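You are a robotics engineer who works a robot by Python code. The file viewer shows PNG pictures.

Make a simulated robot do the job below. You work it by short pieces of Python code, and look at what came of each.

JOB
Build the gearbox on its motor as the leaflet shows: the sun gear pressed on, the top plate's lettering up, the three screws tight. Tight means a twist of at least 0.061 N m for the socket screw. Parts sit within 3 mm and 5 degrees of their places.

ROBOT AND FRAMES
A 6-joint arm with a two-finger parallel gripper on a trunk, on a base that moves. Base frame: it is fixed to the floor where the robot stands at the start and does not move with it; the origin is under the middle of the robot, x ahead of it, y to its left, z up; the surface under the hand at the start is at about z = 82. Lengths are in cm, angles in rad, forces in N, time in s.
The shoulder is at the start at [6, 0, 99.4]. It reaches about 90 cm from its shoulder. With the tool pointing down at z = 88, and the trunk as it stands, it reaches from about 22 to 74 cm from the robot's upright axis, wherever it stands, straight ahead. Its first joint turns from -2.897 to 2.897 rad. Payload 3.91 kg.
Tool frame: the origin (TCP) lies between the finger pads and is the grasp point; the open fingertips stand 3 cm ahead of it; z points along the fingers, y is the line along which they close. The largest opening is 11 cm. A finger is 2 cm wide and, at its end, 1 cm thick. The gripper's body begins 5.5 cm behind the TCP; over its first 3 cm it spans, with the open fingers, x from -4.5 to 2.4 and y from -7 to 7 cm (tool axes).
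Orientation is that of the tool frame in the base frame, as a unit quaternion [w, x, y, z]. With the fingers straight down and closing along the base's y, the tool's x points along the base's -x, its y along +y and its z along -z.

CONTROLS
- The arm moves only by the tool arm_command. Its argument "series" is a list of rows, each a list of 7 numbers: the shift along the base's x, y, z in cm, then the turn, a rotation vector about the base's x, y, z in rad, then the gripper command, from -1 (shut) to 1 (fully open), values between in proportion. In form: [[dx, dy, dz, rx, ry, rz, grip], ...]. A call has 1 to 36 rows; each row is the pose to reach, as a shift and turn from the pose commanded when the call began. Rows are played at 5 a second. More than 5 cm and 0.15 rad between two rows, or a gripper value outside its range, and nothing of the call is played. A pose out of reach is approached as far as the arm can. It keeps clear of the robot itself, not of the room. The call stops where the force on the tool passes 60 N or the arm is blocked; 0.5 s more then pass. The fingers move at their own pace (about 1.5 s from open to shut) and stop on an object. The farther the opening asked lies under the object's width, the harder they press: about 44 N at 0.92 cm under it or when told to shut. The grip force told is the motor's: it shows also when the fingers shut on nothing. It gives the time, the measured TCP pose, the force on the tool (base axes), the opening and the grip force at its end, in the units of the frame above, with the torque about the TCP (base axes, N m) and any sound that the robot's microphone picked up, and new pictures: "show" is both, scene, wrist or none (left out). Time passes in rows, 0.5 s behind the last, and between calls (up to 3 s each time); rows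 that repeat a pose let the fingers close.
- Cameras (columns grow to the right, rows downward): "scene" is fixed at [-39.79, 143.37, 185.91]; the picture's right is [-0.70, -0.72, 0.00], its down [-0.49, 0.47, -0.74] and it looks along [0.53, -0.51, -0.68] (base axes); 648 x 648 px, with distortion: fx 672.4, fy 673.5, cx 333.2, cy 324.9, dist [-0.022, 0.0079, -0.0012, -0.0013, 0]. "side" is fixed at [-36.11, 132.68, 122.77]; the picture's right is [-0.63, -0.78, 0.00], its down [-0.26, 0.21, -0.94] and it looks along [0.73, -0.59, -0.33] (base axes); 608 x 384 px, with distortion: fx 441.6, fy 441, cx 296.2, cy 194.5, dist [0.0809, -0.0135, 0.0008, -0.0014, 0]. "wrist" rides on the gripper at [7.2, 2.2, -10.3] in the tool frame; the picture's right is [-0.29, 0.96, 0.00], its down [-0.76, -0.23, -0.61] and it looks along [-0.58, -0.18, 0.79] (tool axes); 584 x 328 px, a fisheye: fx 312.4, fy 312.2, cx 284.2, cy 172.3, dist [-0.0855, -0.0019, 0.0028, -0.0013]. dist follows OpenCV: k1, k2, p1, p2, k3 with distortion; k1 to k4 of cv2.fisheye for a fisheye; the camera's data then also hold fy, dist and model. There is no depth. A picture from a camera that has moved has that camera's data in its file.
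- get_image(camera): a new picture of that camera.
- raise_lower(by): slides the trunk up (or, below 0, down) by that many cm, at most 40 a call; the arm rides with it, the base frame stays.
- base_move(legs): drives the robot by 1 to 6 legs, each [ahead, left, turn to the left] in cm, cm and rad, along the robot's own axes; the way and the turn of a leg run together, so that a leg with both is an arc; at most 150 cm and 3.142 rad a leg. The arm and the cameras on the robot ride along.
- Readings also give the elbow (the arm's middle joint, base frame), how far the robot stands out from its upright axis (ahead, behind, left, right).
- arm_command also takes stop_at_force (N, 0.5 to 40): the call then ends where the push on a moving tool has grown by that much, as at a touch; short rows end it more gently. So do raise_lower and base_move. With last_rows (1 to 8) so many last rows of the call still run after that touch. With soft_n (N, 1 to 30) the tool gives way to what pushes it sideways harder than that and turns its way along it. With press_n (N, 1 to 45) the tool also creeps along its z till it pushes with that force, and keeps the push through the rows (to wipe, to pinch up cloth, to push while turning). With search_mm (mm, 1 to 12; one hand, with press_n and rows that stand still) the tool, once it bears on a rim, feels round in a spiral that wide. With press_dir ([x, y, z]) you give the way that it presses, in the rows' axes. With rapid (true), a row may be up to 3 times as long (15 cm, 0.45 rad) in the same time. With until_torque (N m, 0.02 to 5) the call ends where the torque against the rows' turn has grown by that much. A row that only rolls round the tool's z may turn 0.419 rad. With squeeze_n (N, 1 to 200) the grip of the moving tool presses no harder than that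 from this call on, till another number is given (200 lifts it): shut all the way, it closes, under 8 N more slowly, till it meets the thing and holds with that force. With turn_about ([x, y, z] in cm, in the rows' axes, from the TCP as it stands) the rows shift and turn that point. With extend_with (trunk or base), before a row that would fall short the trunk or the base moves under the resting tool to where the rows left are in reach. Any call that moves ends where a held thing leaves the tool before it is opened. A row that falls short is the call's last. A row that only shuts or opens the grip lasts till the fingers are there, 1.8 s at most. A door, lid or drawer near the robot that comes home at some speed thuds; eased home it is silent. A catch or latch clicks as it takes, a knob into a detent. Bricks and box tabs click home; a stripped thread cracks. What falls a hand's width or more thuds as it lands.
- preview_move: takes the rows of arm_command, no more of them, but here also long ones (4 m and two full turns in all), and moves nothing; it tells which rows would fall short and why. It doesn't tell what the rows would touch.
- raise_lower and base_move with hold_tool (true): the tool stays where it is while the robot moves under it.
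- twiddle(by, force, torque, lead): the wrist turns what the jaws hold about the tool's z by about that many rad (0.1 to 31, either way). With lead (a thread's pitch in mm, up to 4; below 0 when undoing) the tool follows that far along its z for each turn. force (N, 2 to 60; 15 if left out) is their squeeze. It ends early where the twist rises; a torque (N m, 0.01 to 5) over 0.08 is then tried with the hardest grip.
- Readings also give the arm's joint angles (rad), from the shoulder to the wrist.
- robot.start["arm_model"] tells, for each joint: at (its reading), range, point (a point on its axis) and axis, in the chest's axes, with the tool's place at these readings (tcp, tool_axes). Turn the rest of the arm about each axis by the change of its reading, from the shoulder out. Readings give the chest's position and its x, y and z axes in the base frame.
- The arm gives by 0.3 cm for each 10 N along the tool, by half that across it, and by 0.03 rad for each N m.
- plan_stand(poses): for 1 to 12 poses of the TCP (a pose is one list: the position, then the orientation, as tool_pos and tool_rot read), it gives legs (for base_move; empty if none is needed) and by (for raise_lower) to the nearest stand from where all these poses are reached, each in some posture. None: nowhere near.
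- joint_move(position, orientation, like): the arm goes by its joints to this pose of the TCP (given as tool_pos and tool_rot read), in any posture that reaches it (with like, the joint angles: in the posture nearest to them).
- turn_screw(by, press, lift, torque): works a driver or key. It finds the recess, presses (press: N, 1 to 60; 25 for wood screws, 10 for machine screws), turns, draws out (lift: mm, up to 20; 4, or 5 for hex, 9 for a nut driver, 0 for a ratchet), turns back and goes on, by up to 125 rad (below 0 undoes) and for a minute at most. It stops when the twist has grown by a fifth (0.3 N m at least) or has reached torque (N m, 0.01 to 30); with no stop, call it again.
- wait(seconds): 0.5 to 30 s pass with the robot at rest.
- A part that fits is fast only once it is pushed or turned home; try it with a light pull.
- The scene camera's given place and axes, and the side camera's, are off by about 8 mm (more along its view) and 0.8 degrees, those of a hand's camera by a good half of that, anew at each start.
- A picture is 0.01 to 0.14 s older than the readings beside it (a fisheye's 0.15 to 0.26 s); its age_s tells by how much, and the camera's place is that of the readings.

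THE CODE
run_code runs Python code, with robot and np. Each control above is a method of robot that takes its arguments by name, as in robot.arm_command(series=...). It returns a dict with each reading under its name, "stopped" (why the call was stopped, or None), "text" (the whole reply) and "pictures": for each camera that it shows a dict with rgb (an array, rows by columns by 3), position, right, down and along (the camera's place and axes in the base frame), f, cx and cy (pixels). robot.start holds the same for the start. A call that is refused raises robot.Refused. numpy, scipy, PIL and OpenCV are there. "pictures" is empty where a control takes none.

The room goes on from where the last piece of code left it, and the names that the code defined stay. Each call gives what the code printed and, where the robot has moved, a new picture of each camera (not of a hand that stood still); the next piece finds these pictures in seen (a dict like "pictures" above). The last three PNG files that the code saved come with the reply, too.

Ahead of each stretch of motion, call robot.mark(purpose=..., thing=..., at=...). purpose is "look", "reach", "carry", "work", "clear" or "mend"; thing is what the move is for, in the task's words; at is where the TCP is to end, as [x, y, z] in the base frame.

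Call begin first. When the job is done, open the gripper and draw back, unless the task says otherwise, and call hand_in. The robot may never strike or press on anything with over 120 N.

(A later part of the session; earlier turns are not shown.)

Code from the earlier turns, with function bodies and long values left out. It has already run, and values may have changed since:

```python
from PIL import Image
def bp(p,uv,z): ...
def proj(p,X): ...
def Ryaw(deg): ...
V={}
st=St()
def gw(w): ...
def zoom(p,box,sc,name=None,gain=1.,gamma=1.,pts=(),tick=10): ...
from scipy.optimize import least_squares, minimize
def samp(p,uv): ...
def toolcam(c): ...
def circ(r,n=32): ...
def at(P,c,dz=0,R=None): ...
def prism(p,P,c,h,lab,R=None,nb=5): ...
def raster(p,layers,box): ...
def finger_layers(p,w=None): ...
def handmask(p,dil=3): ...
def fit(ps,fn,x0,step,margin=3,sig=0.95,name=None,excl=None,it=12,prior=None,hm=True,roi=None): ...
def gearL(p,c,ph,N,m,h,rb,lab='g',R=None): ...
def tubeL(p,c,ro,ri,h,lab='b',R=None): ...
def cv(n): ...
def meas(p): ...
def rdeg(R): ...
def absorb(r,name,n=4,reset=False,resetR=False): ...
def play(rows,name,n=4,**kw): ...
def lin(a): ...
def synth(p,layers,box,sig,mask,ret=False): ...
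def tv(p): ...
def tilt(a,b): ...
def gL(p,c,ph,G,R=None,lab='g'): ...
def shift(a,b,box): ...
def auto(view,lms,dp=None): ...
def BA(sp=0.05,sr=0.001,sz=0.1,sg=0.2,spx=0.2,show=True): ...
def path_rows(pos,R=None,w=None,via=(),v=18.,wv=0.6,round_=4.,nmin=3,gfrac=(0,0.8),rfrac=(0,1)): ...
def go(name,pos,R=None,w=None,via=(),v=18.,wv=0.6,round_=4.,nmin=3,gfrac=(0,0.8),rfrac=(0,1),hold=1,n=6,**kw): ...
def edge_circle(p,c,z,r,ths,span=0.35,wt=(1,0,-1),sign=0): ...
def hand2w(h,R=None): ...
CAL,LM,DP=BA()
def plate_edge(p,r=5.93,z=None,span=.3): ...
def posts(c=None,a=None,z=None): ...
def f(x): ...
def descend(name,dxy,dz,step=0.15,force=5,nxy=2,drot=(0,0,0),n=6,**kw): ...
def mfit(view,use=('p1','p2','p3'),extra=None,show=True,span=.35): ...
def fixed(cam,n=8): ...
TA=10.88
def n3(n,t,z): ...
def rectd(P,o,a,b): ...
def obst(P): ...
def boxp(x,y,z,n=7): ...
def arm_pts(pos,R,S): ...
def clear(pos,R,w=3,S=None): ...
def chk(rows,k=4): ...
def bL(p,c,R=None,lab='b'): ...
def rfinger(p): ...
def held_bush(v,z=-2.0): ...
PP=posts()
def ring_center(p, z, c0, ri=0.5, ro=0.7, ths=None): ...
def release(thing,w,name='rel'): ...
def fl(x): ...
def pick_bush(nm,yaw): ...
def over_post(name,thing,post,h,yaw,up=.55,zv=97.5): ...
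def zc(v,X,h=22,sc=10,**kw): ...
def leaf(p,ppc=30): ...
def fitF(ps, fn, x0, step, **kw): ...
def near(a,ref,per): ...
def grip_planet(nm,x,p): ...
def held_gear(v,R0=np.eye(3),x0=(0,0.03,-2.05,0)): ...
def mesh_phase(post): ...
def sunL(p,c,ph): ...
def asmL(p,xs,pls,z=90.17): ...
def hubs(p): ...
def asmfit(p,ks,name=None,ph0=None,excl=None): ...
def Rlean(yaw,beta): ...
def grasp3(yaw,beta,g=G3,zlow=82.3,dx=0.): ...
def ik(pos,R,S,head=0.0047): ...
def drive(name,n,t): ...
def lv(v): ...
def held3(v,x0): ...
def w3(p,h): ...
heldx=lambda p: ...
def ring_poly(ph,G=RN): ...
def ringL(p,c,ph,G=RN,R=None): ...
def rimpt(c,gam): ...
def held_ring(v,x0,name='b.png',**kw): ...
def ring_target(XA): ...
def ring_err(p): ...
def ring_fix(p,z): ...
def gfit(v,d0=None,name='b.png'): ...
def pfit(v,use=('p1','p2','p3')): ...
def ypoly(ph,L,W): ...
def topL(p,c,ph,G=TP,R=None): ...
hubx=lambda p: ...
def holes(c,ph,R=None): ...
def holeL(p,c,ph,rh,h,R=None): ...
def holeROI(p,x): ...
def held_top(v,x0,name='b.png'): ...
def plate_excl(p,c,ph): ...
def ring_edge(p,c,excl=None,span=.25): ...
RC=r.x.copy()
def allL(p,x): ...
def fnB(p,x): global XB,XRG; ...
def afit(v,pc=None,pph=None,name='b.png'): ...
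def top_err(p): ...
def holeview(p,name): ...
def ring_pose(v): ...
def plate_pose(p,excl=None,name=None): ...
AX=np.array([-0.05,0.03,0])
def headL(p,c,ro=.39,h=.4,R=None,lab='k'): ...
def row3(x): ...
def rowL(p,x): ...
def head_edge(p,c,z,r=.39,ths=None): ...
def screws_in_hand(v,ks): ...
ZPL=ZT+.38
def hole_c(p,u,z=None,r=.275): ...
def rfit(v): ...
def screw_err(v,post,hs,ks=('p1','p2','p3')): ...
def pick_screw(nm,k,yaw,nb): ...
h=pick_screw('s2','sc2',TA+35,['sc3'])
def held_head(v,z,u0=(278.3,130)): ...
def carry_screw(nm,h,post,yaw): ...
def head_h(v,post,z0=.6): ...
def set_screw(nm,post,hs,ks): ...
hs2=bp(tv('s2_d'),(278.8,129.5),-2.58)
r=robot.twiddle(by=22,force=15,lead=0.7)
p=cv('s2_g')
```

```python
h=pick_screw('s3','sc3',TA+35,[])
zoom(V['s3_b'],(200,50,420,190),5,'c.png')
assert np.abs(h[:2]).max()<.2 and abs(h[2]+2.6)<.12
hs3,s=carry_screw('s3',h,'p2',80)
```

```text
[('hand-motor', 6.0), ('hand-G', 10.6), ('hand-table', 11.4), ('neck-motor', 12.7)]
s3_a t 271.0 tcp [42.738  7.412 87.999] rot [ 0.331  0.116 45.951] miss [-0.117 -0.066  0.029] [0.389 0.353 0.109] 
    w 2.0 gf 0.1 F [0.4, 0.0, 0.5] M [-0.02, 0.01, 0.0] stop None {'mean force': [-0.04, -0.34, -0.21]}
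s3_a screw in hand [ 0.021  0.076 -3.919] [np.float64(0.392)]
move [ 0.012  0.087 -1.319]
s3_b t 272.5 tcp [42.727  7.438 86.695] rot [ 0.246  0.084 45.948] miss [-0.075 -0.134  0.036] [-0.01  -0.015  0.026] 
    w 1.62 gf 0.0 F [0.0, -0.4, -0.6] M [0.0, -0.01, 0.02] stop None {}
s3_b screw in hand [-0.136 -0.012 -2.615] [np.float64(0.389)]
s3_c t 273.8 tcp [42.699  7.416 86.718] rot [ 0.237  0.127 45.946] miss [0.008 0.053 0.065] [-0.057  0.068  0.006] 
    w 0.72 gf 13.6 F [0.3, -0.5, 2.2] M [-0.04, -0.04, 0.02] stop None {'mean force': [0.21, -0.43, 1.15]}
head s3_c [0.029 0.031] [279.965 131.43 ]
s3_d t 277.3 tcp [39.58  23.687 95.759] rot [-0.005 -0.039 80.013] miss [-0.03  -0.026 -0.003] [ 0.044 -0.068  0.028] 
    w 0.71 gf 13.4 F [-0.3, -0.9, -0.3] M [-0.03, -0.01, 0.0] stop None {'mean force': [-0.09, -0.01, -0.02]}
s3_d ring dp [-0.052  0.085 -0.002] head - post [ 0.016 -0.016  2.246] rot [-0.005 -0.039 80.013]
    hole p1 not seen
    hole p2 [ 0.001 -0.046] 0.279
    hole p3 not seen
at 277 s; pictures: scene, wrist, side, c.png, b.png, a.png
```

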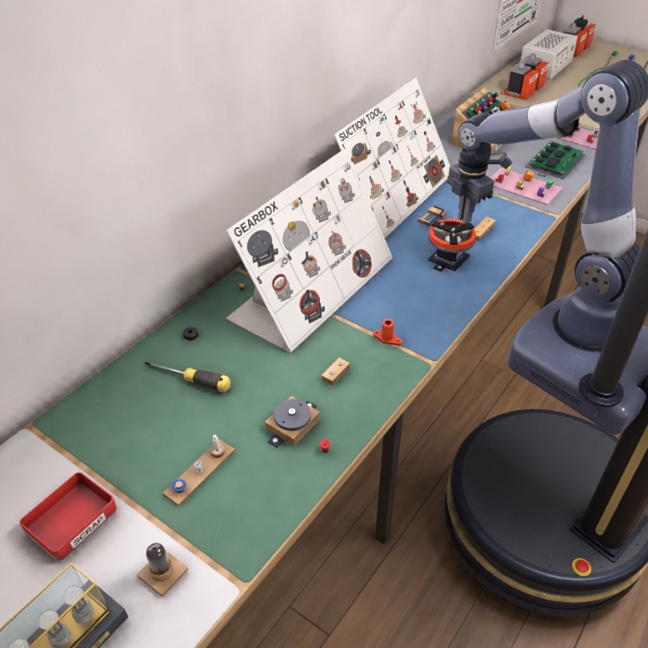

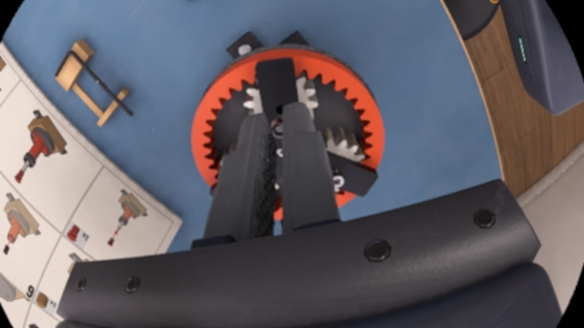

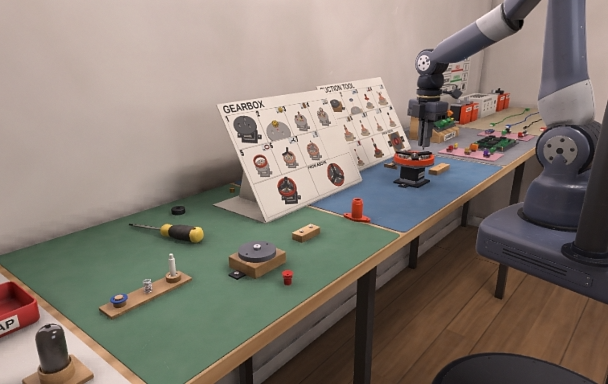

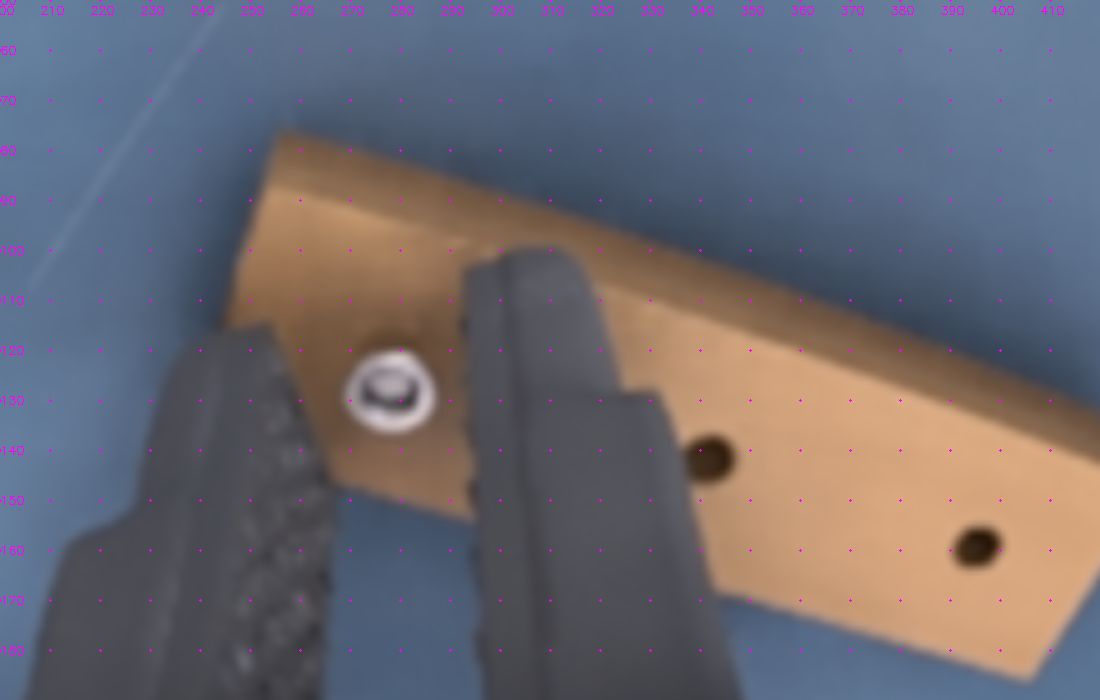

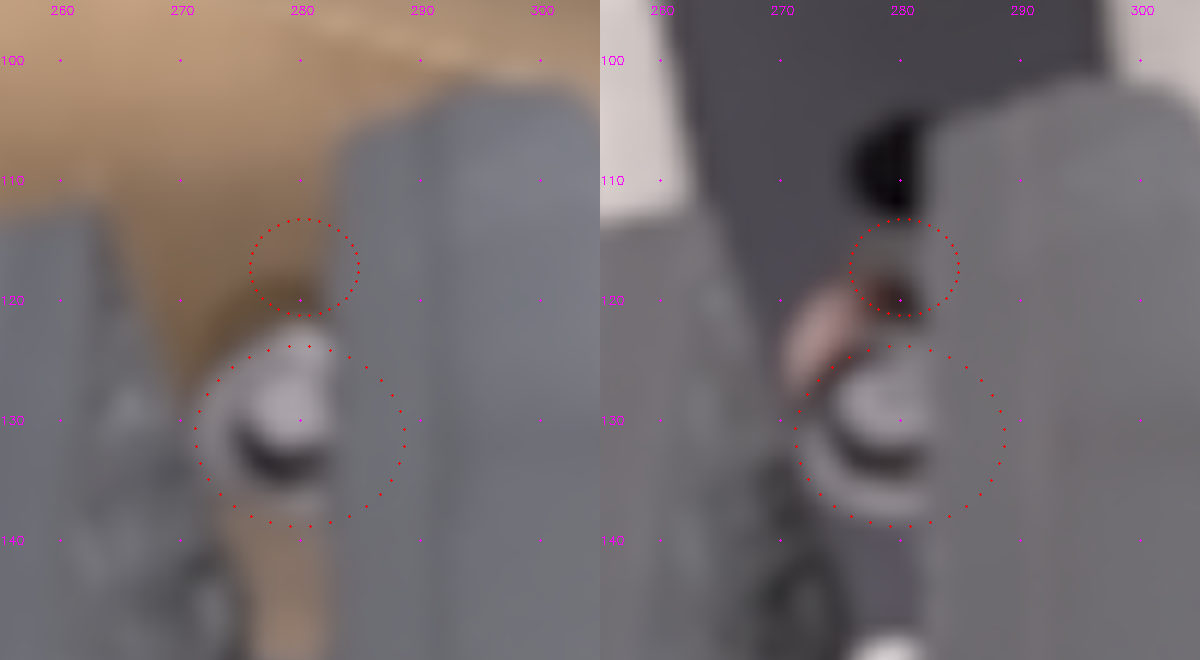

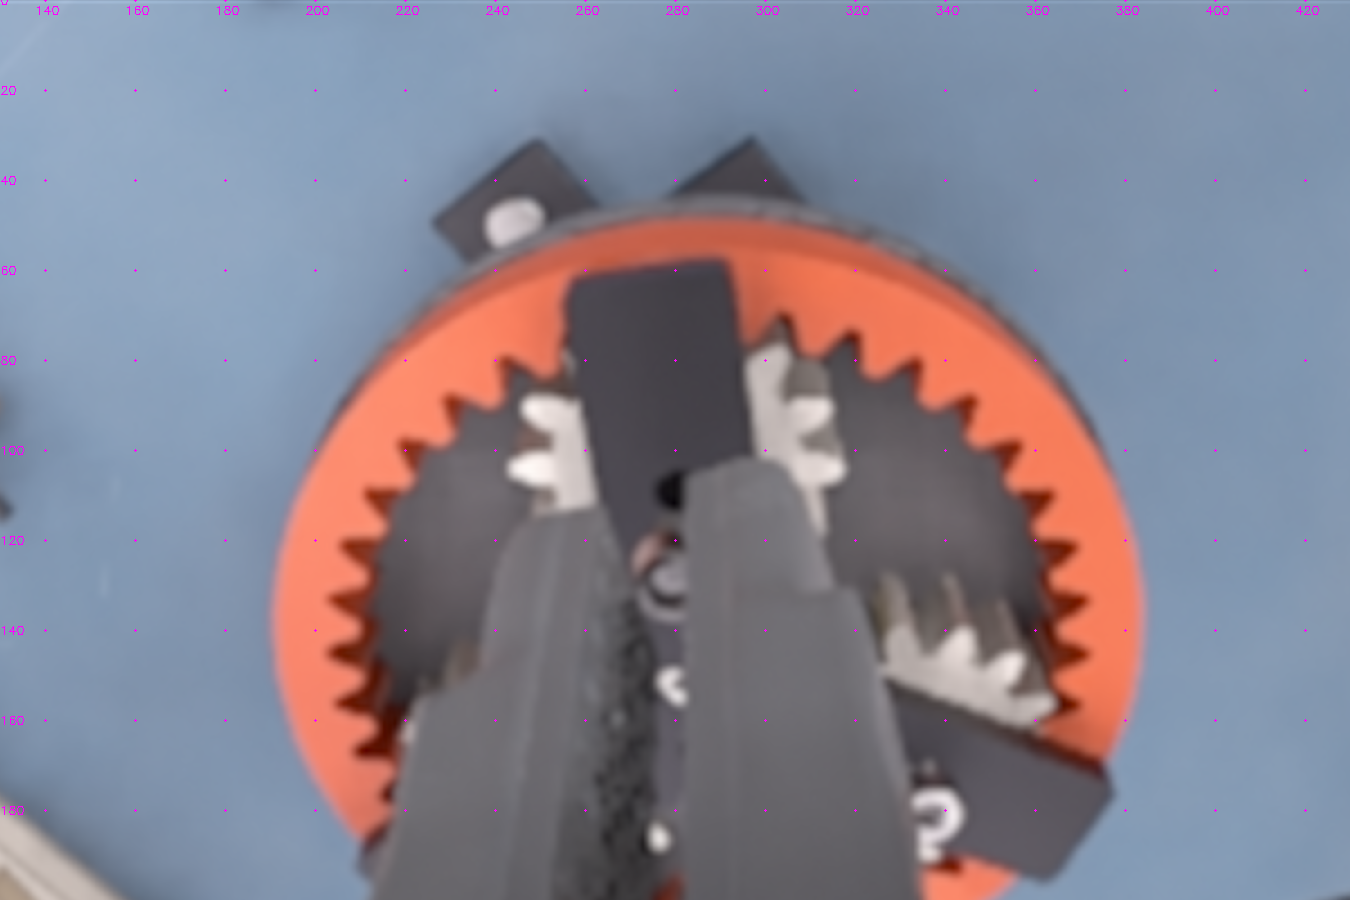

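```python
print(st.p,rdeg(st.R),st.g)
print(st.r['text'])
```

```text
[39.587 23.693 95.759] [-0.002 -0.018 80.006] -1.0
clock: 277.3
tool_pos: [39.59, 23.71, 95.84]
tool_rot: [0.001, -0.643, 0.766, 0.0]
force: [-0.3, -0.9, -0.3]
mean force: [-0.09, -0.01, -0.02]
moment: [-0.03, -0.01, 0.0]
width: 0.71
grip_force: 13.4
joint angles: [-0.003, 0.349, 0.0, 1.707, 0.0, 1.086, -1.398]
elbow: [11.18, 23.73, 134.54]
joints allow a turn about the tool's z of: [4.363, -1.571]
trunk travel left (down, up): [-43.4, 15.6]
robot x, y, heading: [-4.41, 23.9, -0.006]
stands out: [50.0, 29.6, 29.6, 29.6]
chest position: [-4.35, 23.83, 99.29]
chest axes: [[1.0, -0.0047, -0.0005], [0.0047, 1.0, -0.0005], [0.0005, 0.0005, 1.0]]
at 277 s; pictures: none, as the robot has not moved
```

```python
hs3=bp(tv('s3_d'),(279.3,130.4),-2.6);print(hs3)
robot.mark(purpose='carry',thing='third screw',at=[float(st.p[0]),float(st.p[1]),94.35])
s=set_screw('s3','p2',hs3,())
zoom(V['s3_f'],(200,60,400,260),4,'a.png',gamma=.7)
```

```text
[-0.035  0.019 -2.6  ]
s3_d ring dp [-0.052  0.085 -0.002] head - post [ 0.016 -0.081  2.255] rot [-0.005 -0.039 80.013]
s3_e t 278.6 tcp [39.589 23.758 95.155] rot [-0.012 -0.027 80.01 ] miss [0.036 0.02  0.002] [-0.004 -0.03   0.011] 
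    w 0.71 gf 13.6 F [-0.2, 0.7, -1.2] M [-0.02, 0.02, -0.01] stop None {}
s3_e ring dp [-0.063  0.126  0.031] head - post [0.014 0.03  1.685] rot [-0.012 -0.027 80.01 ]
s3_f t 281.3 tcp [39.657 23.649 94.518] rot [-0.056 -0.017 80.015] miss [ 0.089 -0.078  0.564] [-0.09  -0.062  0.017] 
    w 0.74 gf 13.0 F [-0.2, -2.0, -0.9] M [-0.03, 0.03, 0.02] stop stopped in row 11: the force on the tool changed by as much as was asked; the commanded pose now lies on the row's line, as far along as the tool got {'stopped in row 11': "the force on the tool changed by as much as was asked; the commanded pose now lies on the row's line, as far along as the tool got"}
s3_f ring dp [-0.123  0.166 -0.055] head - post [ 0.023 -0.04   0.962] rot [-0.056 -0.017 80.015]
at 281 s; pictures: scene, wrist, side, b.png, a.png
```

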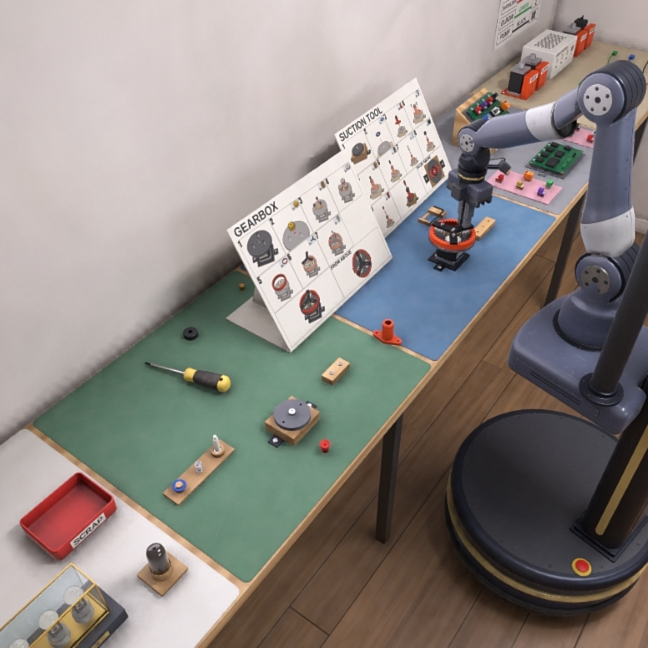

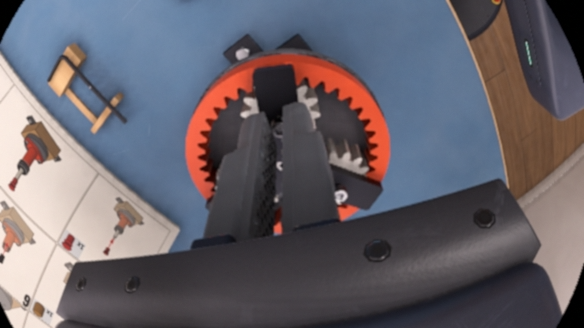

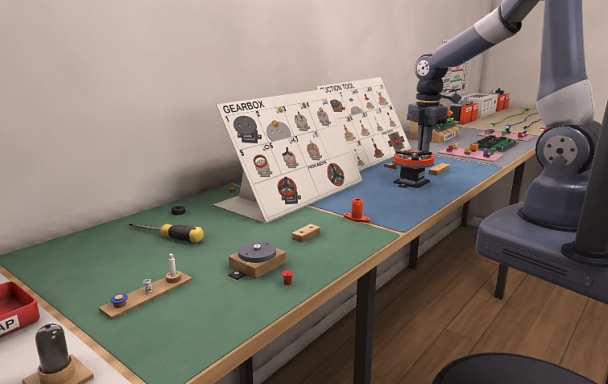

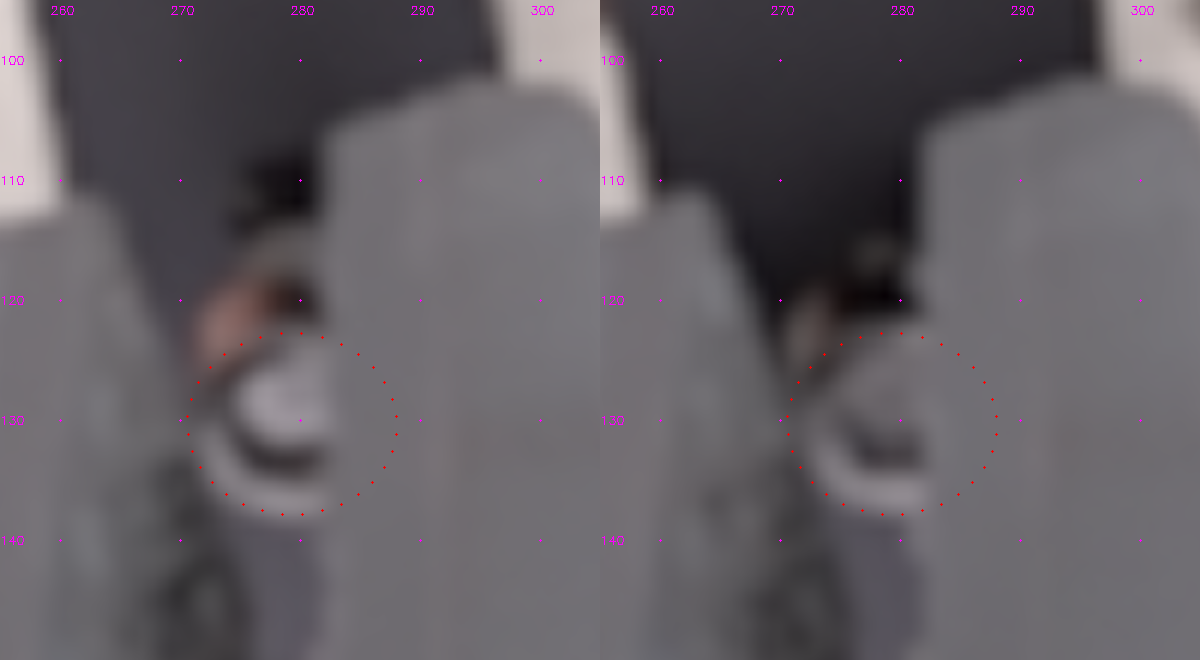

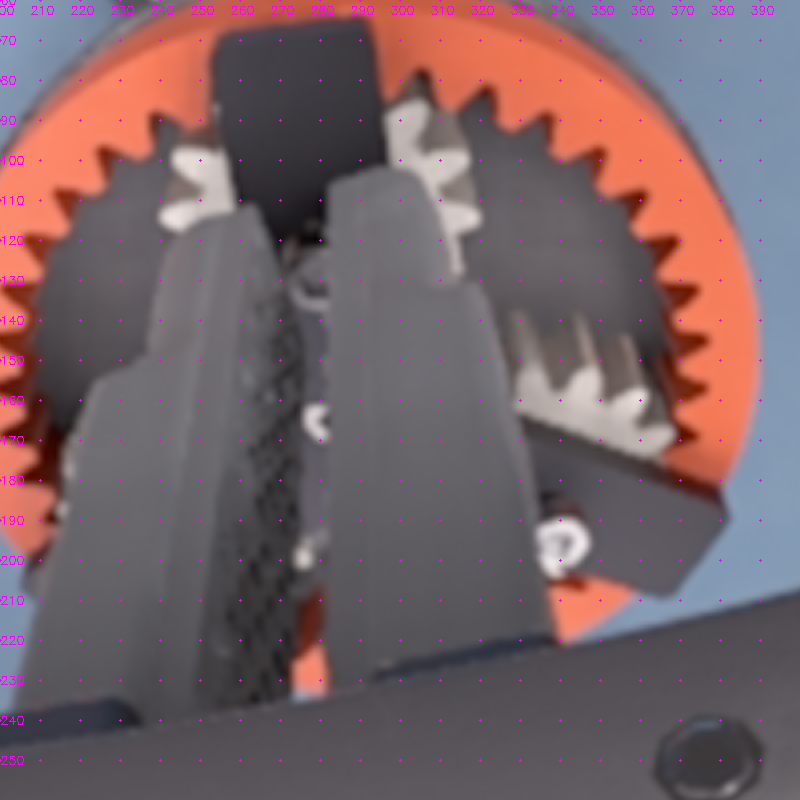

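```python
for k in V:
    if k[:2] in('s1','s2','s3'):
        p=V[k];print(k,p['r']['clock'],p['tp'],p['r']['tool_pos'],rdeg(p['tR']).round(1),p['r']['width'],p['r']['force'],DP.get(k,[0]*3)[:3],(p['r']['stopped'] or '')[:30])
for k in V:
    if k[:2] in('s1','s2') and 'twid' in V[k]['r']['text'] or 'rolled' in V[k]['r']['text']:
        print(k,V[k]['r']['text'])
```

```text
s1_a 172.2 [41.489 13.749 88.035] [41.48, 13.84, 88.07] [-0.  -0.  85.8] 1.97 [-0.3, -0.5, 0.0] [0, 0, 0] 
s1_b 173.6 [41.538 13.802 86.672] [41.55, 13.8, 86.7] [-0.  -0.  85.8] 1.64 [-0.7, -0.3, 0.3] [0, 0, 0] 
s1_c 174.8 [41.512 13.849 86.644] [41.49, 13.92, 86.65] [ 0.   0.  85.8] 0.73 [0.6, 0.4, 0.3] [0, 0, 0] 
s1_d 178.8 [38.586 29.008 95.757] [38.63, 29.07, 95.71] [ 0.   0.  85.8] 0.72 [-0.7, -0.9, 0.0] [-0.136  0.13   0.012] 
s1_e 179.9 [38.609 28.932 95.125] [38.56, 28.99, 95.12] [ 0.   0.1 85.8] 0.72 [0.4, 0.3, 0.2] [-0.037  0.101 -0.002] 
s1_f 183.1 [38.653 29.057 94.315] [38.63, 29.15, 94.39] [ 0.   0.  85.8] 0.72 [0.9, 0.8, -1.7] [-0.095  0.051 -0.038] stopped in row 13: the force o
s1_g 206.9 [38.638 28.847 94.119] [38.67, 28.95, 94.12] [  0.3   0.5 -97.1] 1.36 [1.2, -0.4, -0.5] [-0.133  0.096 -0.102] 
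s2_a 212.4 [42.212 10.532 87.94 ] [42.17, 10.53, 87.92] [-0.1  0.1 46. ] 1.96 [-0.2, 0.2, 0.4] [0, 0, 0] 
s2_b 213.8 [42.161 10.588 86.643] [42.14, 10.64, 86.75] [-0.2  0.1 46. ] 1.63 [-0.1, 0.2, 0.7] [0, 0, 0] 
s2_c 215.1 [42.164 10.686 86.611] [42.15, 10.79, 86.7] [-0.2  0.3 46. ] 0.72 [0.2, -0.2, 1.1] [0, 0, 0] 
s2_d 218.6 [43.534 27.25  95.686] [43.61, 27.29, 95.68] [-0.1  0.  85.1] 0.73 [0.4, -0.9, -0.1] [-0.031  0.151  0.016] 
s2_e 219.7 [43.442 27.193 95.159] [43.38, 27.21, 95.25] [-0.1  0.  85.1] 0.73 [-0.3, -1.2, -0.1] [-0.079  0.186  0.043] 
s2_f 222.6 [43.467 27.24  94.327] [43.52, 27.3, 94.34] [-0.1  0.  85.1] 0.73 [0.6, 1.7, 0.9] [0.014 0.096 0.013] stopped in row 12: the force o
s2_g 265.5 [43.601 27.076 94.045] [43.63, 27.07, 94.09] [ -0.5   0.8 -96.5] 1.39 [-1.0, 0.7, -0.8] [-0.151  0.096  0.049] 
s3_a 271.0 [42.738  7.412 87.999] [42.65, 7.41, 88.09] [ 0.3  0.1 46. ] 2.0 [0.4, 0.0, 0.5] [0, 0, 0] 
s3_b 272.5 [42.727  7.438 86.695] [42.75, 7.37, 86.77] [ 0.2  0.1 45.9] 1.62 [0.0, -0.4, -0.6] [0, 0, 0] 
s3_c 273.8 [42.699  7.416 86.718] [42.73, 7.48, 86.81] [ 0.2  0.1 45.9] 0.72 [0.3, -0.5, 2.2] [0, 0, 0] 
s3_d 277.3 [39.58  23.687 95.759] [39.59, 23.71, 95.84] [-0. -0. 80.] 0.71 [-0.3, -0.9, -0.3] [-0.052  0.085 -0.002] 
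s3_e 278.6 [39.589 23.758 95.155] [39.64, 23.85, 95.27] [-0. -0. 80.] 0.71 [-0.2, 0.7, -1.2] [-0.063  0.126  0.031] 
s3_f 281.3 [39.657 23.649 94.518] [39.71, 23.64, 94.55] [-0.1 -0.  80. ] 0.74 [-0.2, -2.0, -0.9] [-0.123  0.166 -0.055] stopped in row 11: the force o
s1_g clock: 206.9
tool_pos: [38.67, 28.95, 94.12]
tool_rot: [-0.004, 0.75, 0.662, 0.003]
force: [1.2, -0.4, -0.5]
mean force: [0.31, 0.3, -0.92]
moment: [0.03, 0.0, 0.0]
width: 1.36
grip_force: 0.1
joint angles: [-0.138, 0.361, 0.0, 1.749, 0.01, 1.031, 1.822]
elbow: [11.31, 25.09, 134.54]
trunk travel left (down, up): [-43.4, 15.6]
robot x, y, heading: [-4.41, 23.9, -0.006]
stands out: [48.9, 29.6, 29.6, 29.6]
chest position: [-4.36, 23.88, 99.4]
chest axes: [[1.0, -0.0047, -0.0005], [0.0047, 1.0, -0.0006], [0.0005, 0.0006, 1.0]]
fingers rolled: 12.601
strokes: 5
s2_g clock: 265.5
tool_pos: [43.63, 27.07, 94.09]
tool_rot: [-0.006, 0.746, 0.666, -0.004]
force: [-1.0, 0.7, -0.8]
mean force: [-0.15, 0.49, -0.48]
moment: [-0.02, 0.01, 0.0]
width: 1.39
grip_force: 0.1
joint angles: [-0.082, 0.478, 0.0, 1.581, 0.005, 1.094, 1.759]
elbow: [15.28, 24.97, 133.01]
trunk travel left (down, up): [-43.4, 15.6]
robot x, y, heading: [-4.41, 23.9, -0.006]
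stands out: [54.0, 29.6, 29.6, 29.6]
chest position: [-4.34, 23.88, 99.4]
chest axes: [[1.0, -0.0047, -0.0006], [0.0047, 1.0, -0.0005], [0.0006, 0.0005, 1.0]]
fingers rolled: 21.991
strokes: 8
at 281 s; pictures: none, as the robot has not moved
```

```python
r=robot.wait(seconds=1.5);print(r['text'])
absorb(r,'s3_f2',12)
s=screw_err('s3_f2','p2',hs3,())
for k in('p1','p3'):
    try: head_h('s3_f2',k)
    except Exception as e: print(k,e)
```

```text
clock: 282.8
tool_pos: [39.71, 23.64, 94.55]
tool_rot: [0.0, -0.643, 0.766, 0.0]
force: [0.7, -1.1, -1.6]
mean force: [-0.16, -1.46, -1.17]
moment: [-0.05, 0.04, 0.0]
width: 0.74
grip_force: 12.7
joint angles: [-0.005, 0.37, 0.0, 1.724, -0.002, 1.047, -1.396]
elbow: [11.8, 23.64, 134.39]
trunk travel left (down, up): [-43.4, 15.6]
robot x, y, heading: [-4.41, 23.9, -0.006]
stands out: [50.0, 29.6, 29.6, 29.6]
chest position: [-4.34, 23.82, 99.29]
chest axes: [[1.0, -0.0047, -0.0006], [0.0047, 1.0, -0.0003], [0.0006, 0.0003, 1.0]]
s3_f2 t 282.8 tcp [39.657 23.648 94.518] rot [-0.042 -0.013 80.017] miss [-0.001 -0.001 -0.001] [-0.036 -0.013  0.016] 
    w 0.74 gf 12.7 F [0.7, -1.1, -1.6] M [-0.05, 0.04, 0.0] stop None {'mean force': [-0.16, -1.46, -1.17]}
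s3_f2 ring dp [-0.121  0.168 -0.057] head - post [ 0.024 -0.038  0.96 ] rot [-0.042 -0.013 80.017]
head p1 in s3_f2 height 0.785 miss px 0.4 r 0.393
head p3 in s3_f2 height 0.715 miss px 0.3 r 0.399
at 283 s; pictures: scene, wrist, side
```

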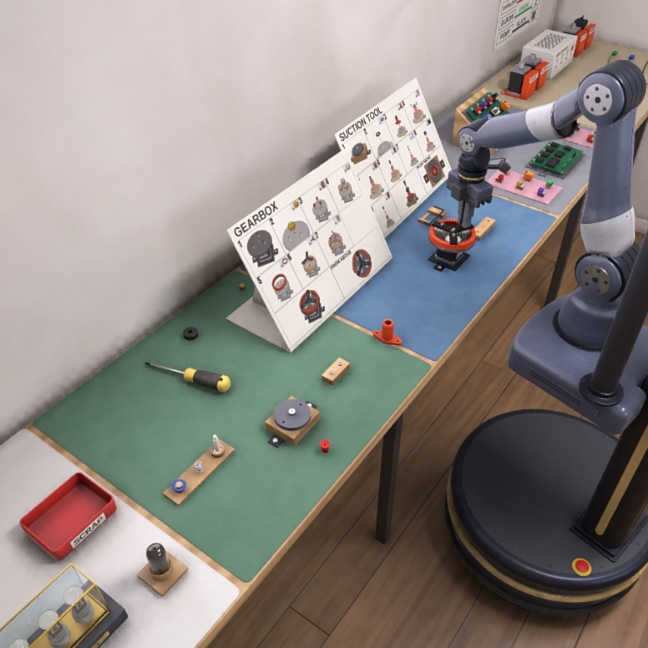

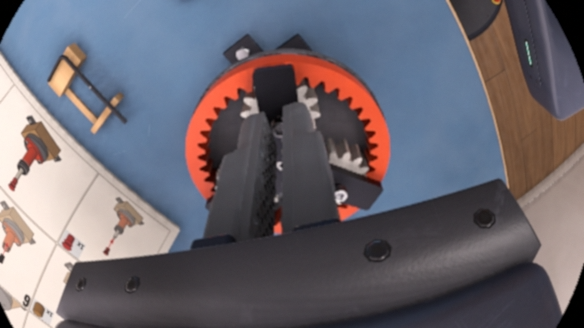

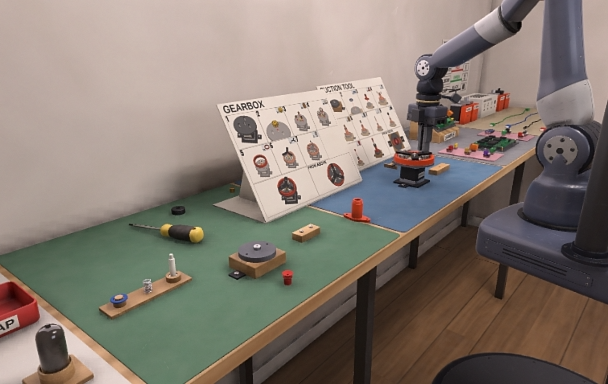

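```python
rows=[[-.015,-.04,-z,0,0,0,-1] for z in np.arange(.0,.45,.05)]
play(rows,'s3_f3',n=10,stop_at_force=3.5)
s=screw_err('s3_f3','p2',hs3,());print(st.r['text'])
q=tv('s3_f3')
Image.fromarray(np.hstack([zoom(V[k],(255,95,305,150),12,gamma=.7,pts=proj(q,at(circ(.39),hs3))) for k in('s3_f','s3_f3')])).save('b.png')
```

```text
s3_f3 t 284.3 tcp [39.654 23.639 94.517] rot [-0.034 -0.095 80.016] miss [0.012 0.031 0.399] [ 0.107 -0.134  0.008] 
    w 0.74 gf 13.3 F [0.3, 1.5, 0.1] M [0.03, 0.0, 0.0] stop stopped in row 5: the force on the tool changed by as much as was asked; the commanded pose now lies on the row's line, as far along as the tool got {'stopped in row 5': "the force on the tool changed by as much as was asked; the commanded pose now lies on the row's line, as far along as the tool got"}
s3_f3 ring dp [-0.119  0.177 -0.051] head - post [ 0.025 -0.036  0.965] rot [-0.034 -0.095 80.016]
clock: 284.3
tool_pos: [39.71, 23.63, 94.55]
tool_rot: [0.002, -0.643, 0.766, 0.0]
force: [0.3, 1.5, 0.1]
moment: [0.03, 0.0, 0.0]
width: 0.74
grip_force: 13.3
joint angles: [-0.003, 0.368, 0.0, 1.724, 0.002, 1.045, -1.398]
elbow: [11.8, 23.64, 134.39]
joints allow a turn about the tool's z of: [4.363, -1.571]
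trunk travel left (down, up): [-43.4, 15.6]
robot x, y, heading: [-4.41, 23.9, -0.006]
stands out: [50.0, 29.6, 29.6, 29.6]
chest position: [-4.38, 23.88, 99.35]
chest axes: [[1.0, -0.0047, -0.0005], [0.0047, 1.0, -0.0006], [0.0005, 0.0006, 1.0]]
stopped in row 5: the force on the tool changed by as much as was asked; the commanded pose now lies on the row's line, as far along as the tool got
at 284 s; pictures: scene, wrist, side, b.png
```

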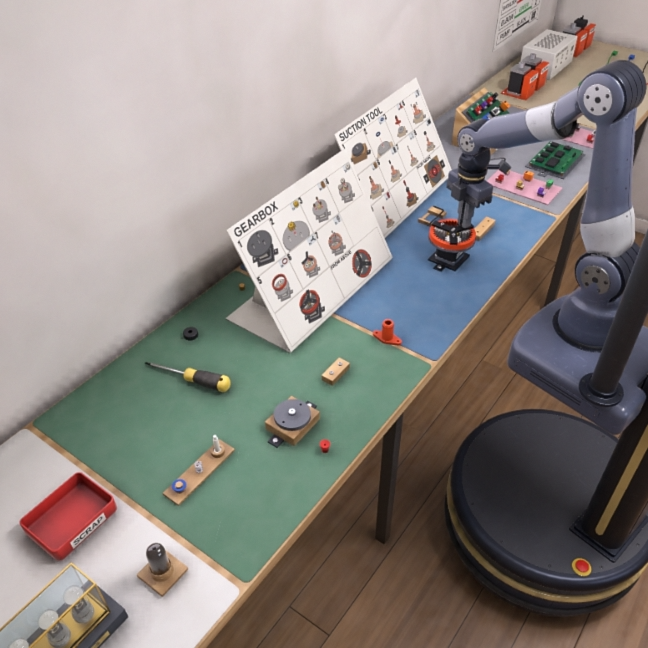

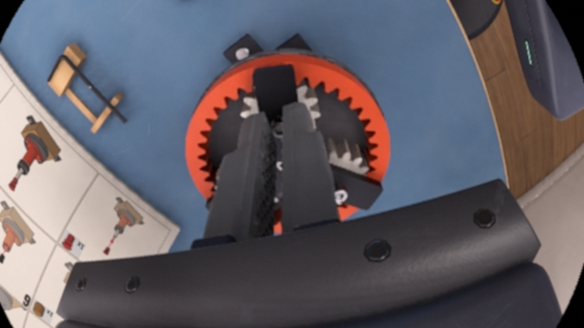

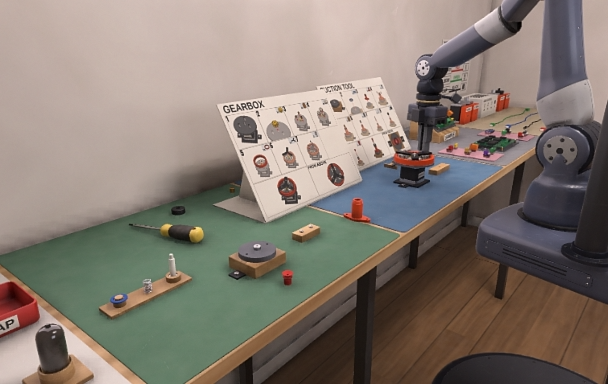

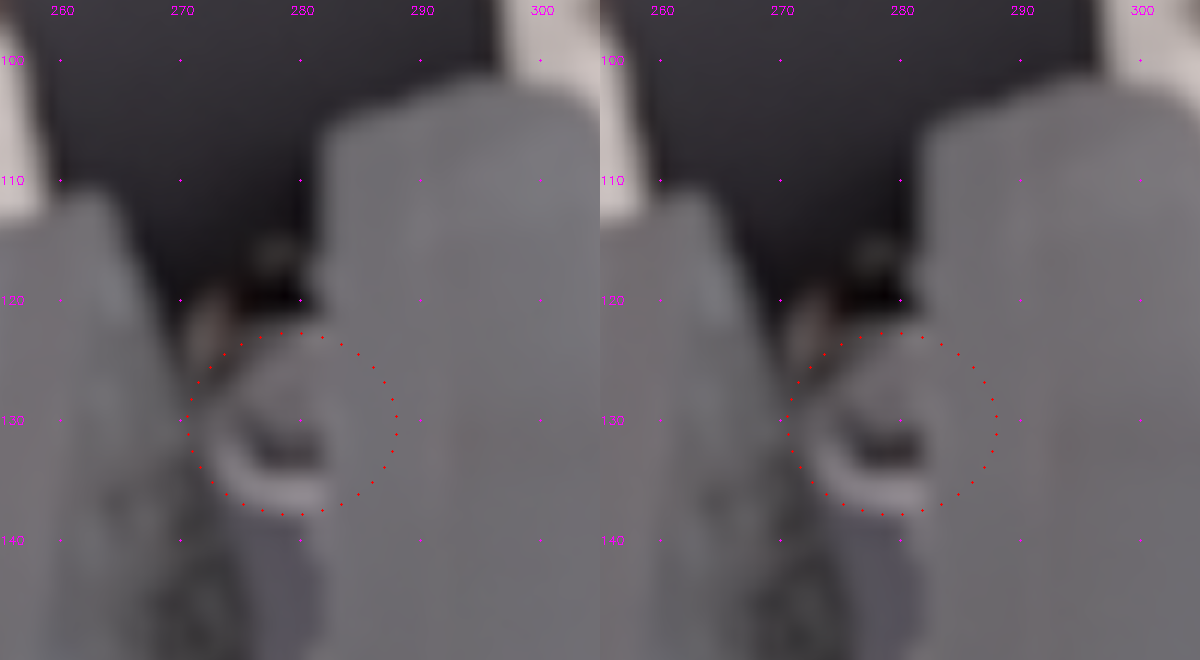

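```python
robot.mark(purpose='work',thing='third screw',at=[float(st.p[0]),float(st.p[1]),float(st.p[2]-.4)])
r=robot.twiddle(by=31,force=15,lead=0.75,torque=0.12);print(r['text'])
st.g=gw(r['width']);absorb(r,'s3_g',10,reset=True,resetR=True)
zoom(V['s3_g'],(200,60,400,260),4,'a.png',gamma=.7)
```

```text
clock: 345.7
tool_pos: [39.66, 23.84, 93.95]
tool_rot: [-0.007, 0.627, 0.779, 0.002]
force: [0.1, -0.1, 0.4]
mean force: [0.0, 0.03, -0.7]
moment: [-0.01, -0.02, 0.03]
width: 1.43
grip_force: 0.1
joint angles: [0.003, 0.382, 0.0, 1.721, 0.016, 1.047, 1.342]
elbow: [12.39, 23.68, 134.41]
trunk travel left (down, up): [-43.4, 15.6]
robot x, y, heading: [-4.41, 23.9, -0.006]
stands out: [50.2, 29.6, 29.6, 29.6]
chest position: [-4.38, 23.86, 99.35]
chest axes: [[1.0, -0.0047, -0.0006], [0.0047, 1.0, -0.0005], [0.0006, 0.0005, 1.0]]
fingers rolled: 30.997
strokes: 11
s3_g t 345.7 tcp [39.615 23.796 94.003] rot [  0.221   0.984 -77.785] miss [-0.039  0.157 -0.514] [  -0.53     1.184 -157.797] 
    w 1.43 gf 0.1 F [0.1, -0.1, 0.4] M [-0.01, -0.02, 0.03] stop None {'mean force': [0.0, 0.03, -0.7], 'fingers rolled': 30.997, 'strokes': 11}
at 346 s; pictures: scene, wrist, side, a.png
```

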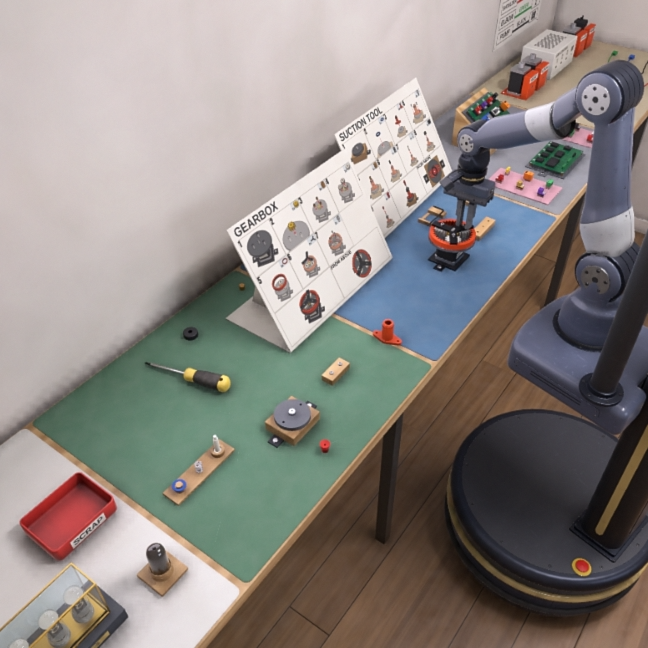

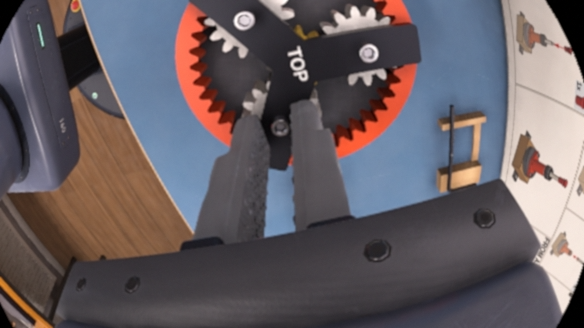

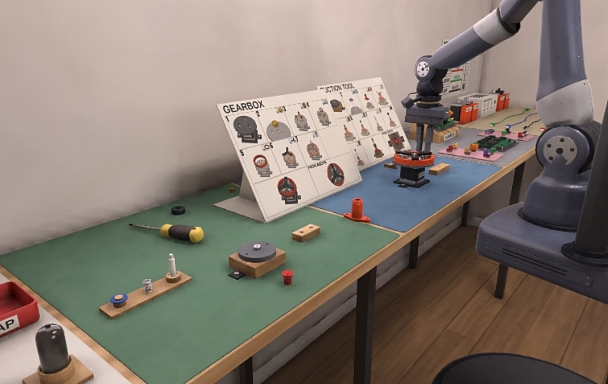

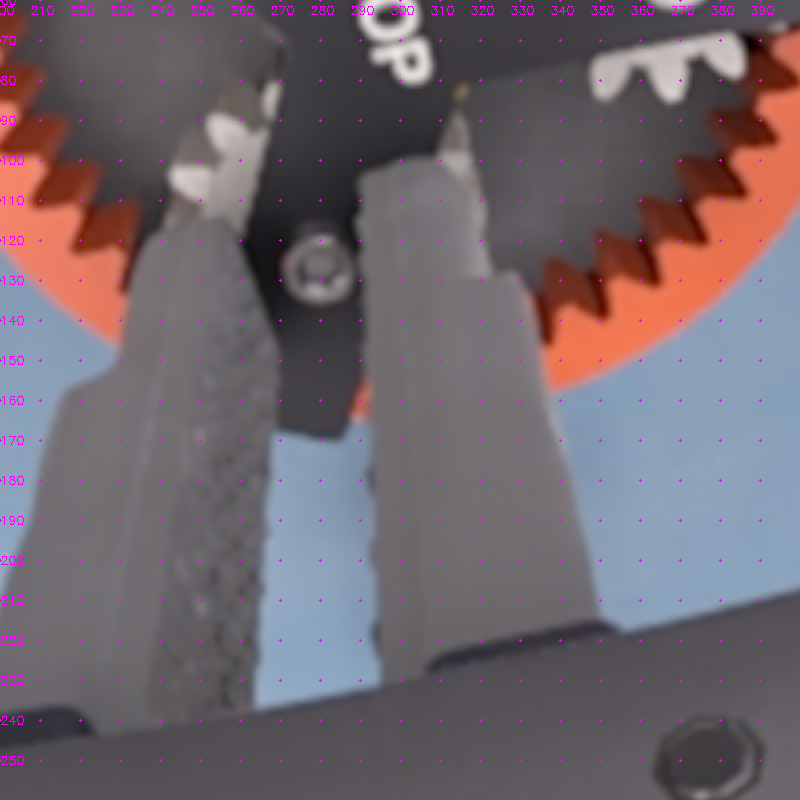

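```python
p=rfit('s3_g');print(DP['s3_g'][:3],p['tp'],'tip above plate',p['tp'][2]-2.96-ZPL)
for k in('p1','p2','p3'):
    try: head_h('s3_g',k)
    except Exception as e: print(k,e)
print('axis at head level - post',p['tp']+hand2w(np.array([AX[0],AX[1],-2.6]),p['tR'])-[*PP['p2'][:2],ZPL])
pts=np.vstack([proj(p,at(circ(.39),[*PP[k][:2],ZPL+h])) for k in PP for h in(0,.46)])
zoom(V['s3_g'],(225,0,395,150),7,'a.png',gamma=.6,pts=pts)
zoom(V['s3_g'],(255,100,305,150),18,'b.png',gamma=.5)
print([k for k in V])
```

```text
[-0.126 -0.032  0.105] [39.489 23.764 94.109] tip above plate 0.24772264133741828
head p1 in s3_g height 0.465 miss px 1.61 r 0.395
head p2 in s3_g height 0.29 miss px 0.2 r 0.383
head p3 in s3_g height 0.435 miss px 0.96 r 0.395
axis at head level - post [-0.007  0.03   0.609]
['start', 'stand1', 'sun_a', 'sun_b', 'sun_c', 'sun_d', 'm_a', 'm_b', 'm_c', 'm_d', 'm_e', 'm_f', 'm_g', 'bC_a', 'bC_b', 'bC_c', 'bC_d', 'bC_e', 'bC_f', 'bushA_a', 'bushA_b', 'bushA_c', 'bA_d', 'bA_e', 'bA_f', 'bushB_a', 'bushB_b', 'bushB_c', 'bB_d', 'bB_e', 'bB_f', 'p1_a', 'p1_b', 'p1_c', 'p1_d', 'p1_e', 'p1_f', 'p1_g', 'p2_a', 'p2_b', 'p2_c', 'p2_d', 'p2_e', 'p2_f', 'p2_g', 'p2_h', 'stand2', 'p3_a', 'p3_b', 'p3_c', 'p3_d', 'p3_e', 'p3_f', 'p3_g', 'r_a', 'r_b', 'r_c', 'r_d', 'stand3', 'r_e', 'r_f', 'r_g', 'r_h', 't_a', 't_b', 't_c', 't_d', 't_e', 't_f', 't_g', 's1_a', 's1_b', 's1_c', 's1_d', 's1_e', 's1_f', 's1_g', 's2_a', 's2_b', 's2_c', 's2_d', 's2_e', 's2_f', 's2_g', 's3_a', 's3_b', 's3_c', 's3_d', 's3_e', 's3_f', 's3_f2', 's3_f3', 's3_g']
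at 346 s; pictures: a.png, b.png
```

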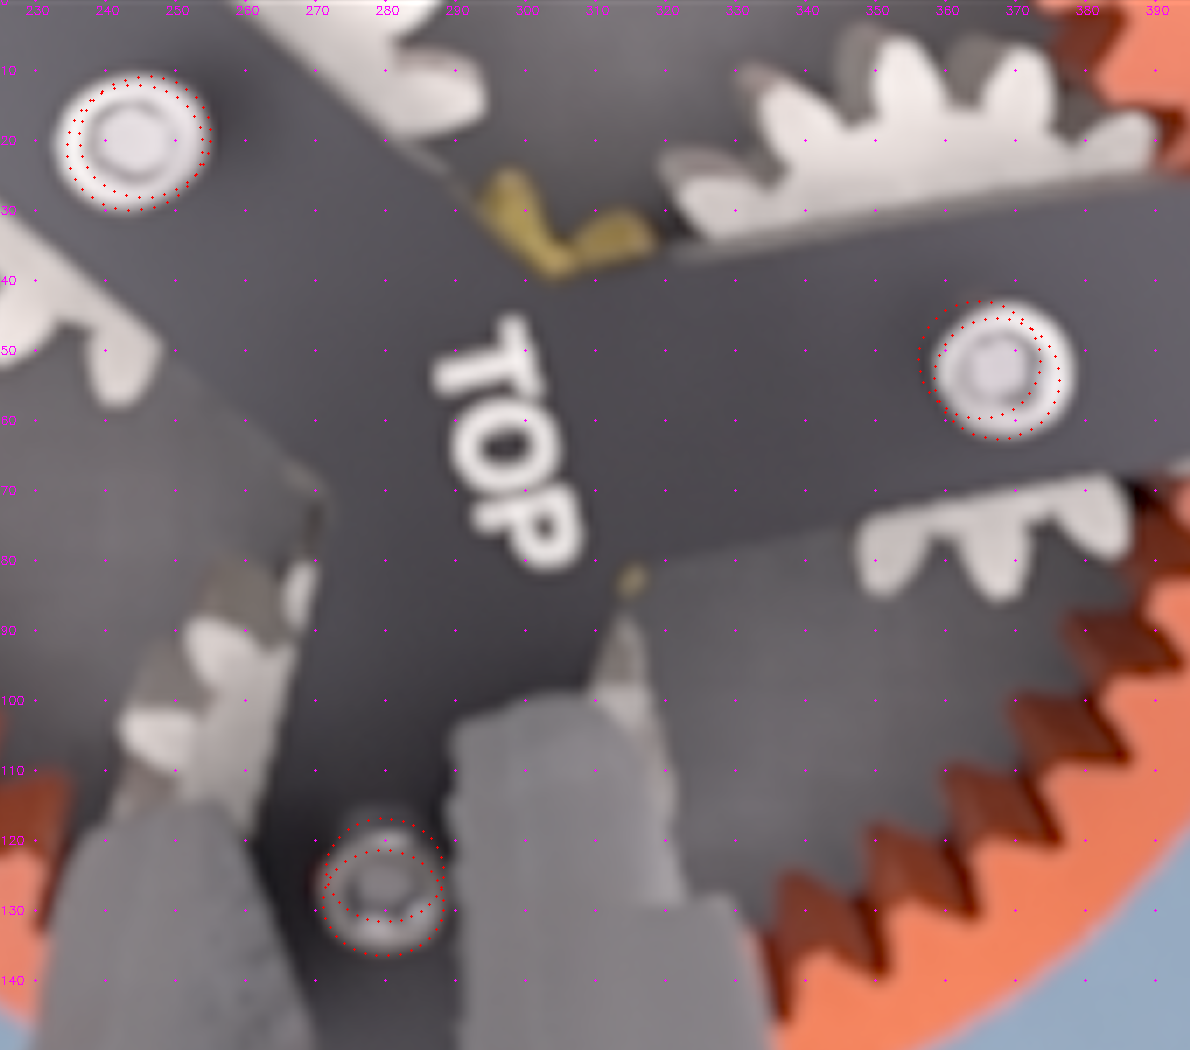

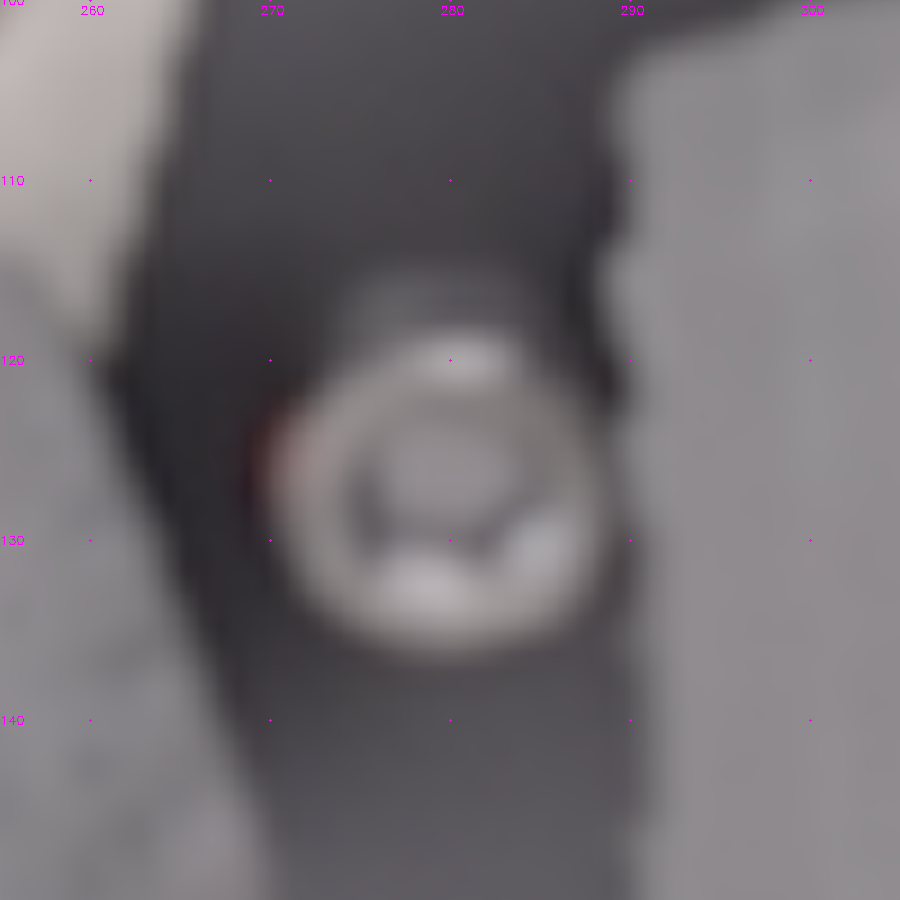

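```python
r=robot.wait(seconds=1.0);print(r['text'])
absorb(r,'s3_g2',16)
p=rfit('s3_g2');print(DP['s3_g2'][:3],p['tp'],'tip above plate',p['tp'][2]-2.96-ZPL)
for k in('p1','p2','p3'):
    try: head_h('s3_g2',k)
    except Exception as e: print(k,e)
print('axis at head level - post',p['tp']+hand2w(np.array([AX[0],AX[1],-2.6]),p['tR'])-[*PP['p2'][:2],ZPL])
pts=np.vstack([proj(p,at(circ(.39),[*PP[k][:2],ZPL+h])) for k in PP for h in(0,.46)]+[proj(p,at(circ(RC[2]),[*RC[:2],90.15]))])
zoom(V['s3_g2'],(165,0,435,180),4.5,'a.png',gamma=.6,pts=pts)
zoom(V['s3_g2'],(255,100,305,150),18,'b.png',gamma=.5)
```

```text
clock: 346.7
tool_pos: [39.66, 23.85, 93.94]
tool_rot: [-0.007, 0.627, 0.779, 0.002]
force: [0.9, 1.1, -0.1]
mean force: [0.27, -0.29, -0.21]
moment: [0.0, -0.04, 0.02]
width: 1.43
grip_force: 0.2
joint angles: [0.002, 0.384, 0.0, 1.721, 0.016, 1.047, 1.342]
elbow: [12.39, 23.68, 134.41]
trunk travel left (down, up): [-43.4, 15.6]
robot x, y, heading: [-4.41, 23.9, -0.006]
stands out: [50.2, 29.6, 29.6, 29.6]
chest position: [-4.38, 23.86, 99.35]
chest axes: [[1.0, -0.0047, -0.0005], [0.0047, 1.0, -0.0005], [0.0005, 0.0005, 1.0]]
s3_g2 t 346.7 tcp [39.616 23.803 94.   ] rot [  0.22    0.987 -77.776] miss [ 0.001  0.01  -0.005] [0.001 0.003 0.015] 
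    w 1.43 gf 0.2 F [0.9, 1.1, -0.1] M [0.0, -0.04, 0.02] stop None {'mean force': [0.27, -0.29, -0.21]}
[-0.082  0.013  0.055] [39.533 23.816 94.055] tip above plate 0.19431606445789384
head p1 in s3_g2 height 0.46 miss px 1.44 r 0.396
head p2 in s3_g2 height 0.305 miss px 0.22 r 0.407
head p3 in s3_g2 height 0.425 miss px 1.01 r 0.397
axis at head level - post [0.037 0.082 0.555]
at 347 s; pictures: scene, wrist, side, a.png, b.png
```

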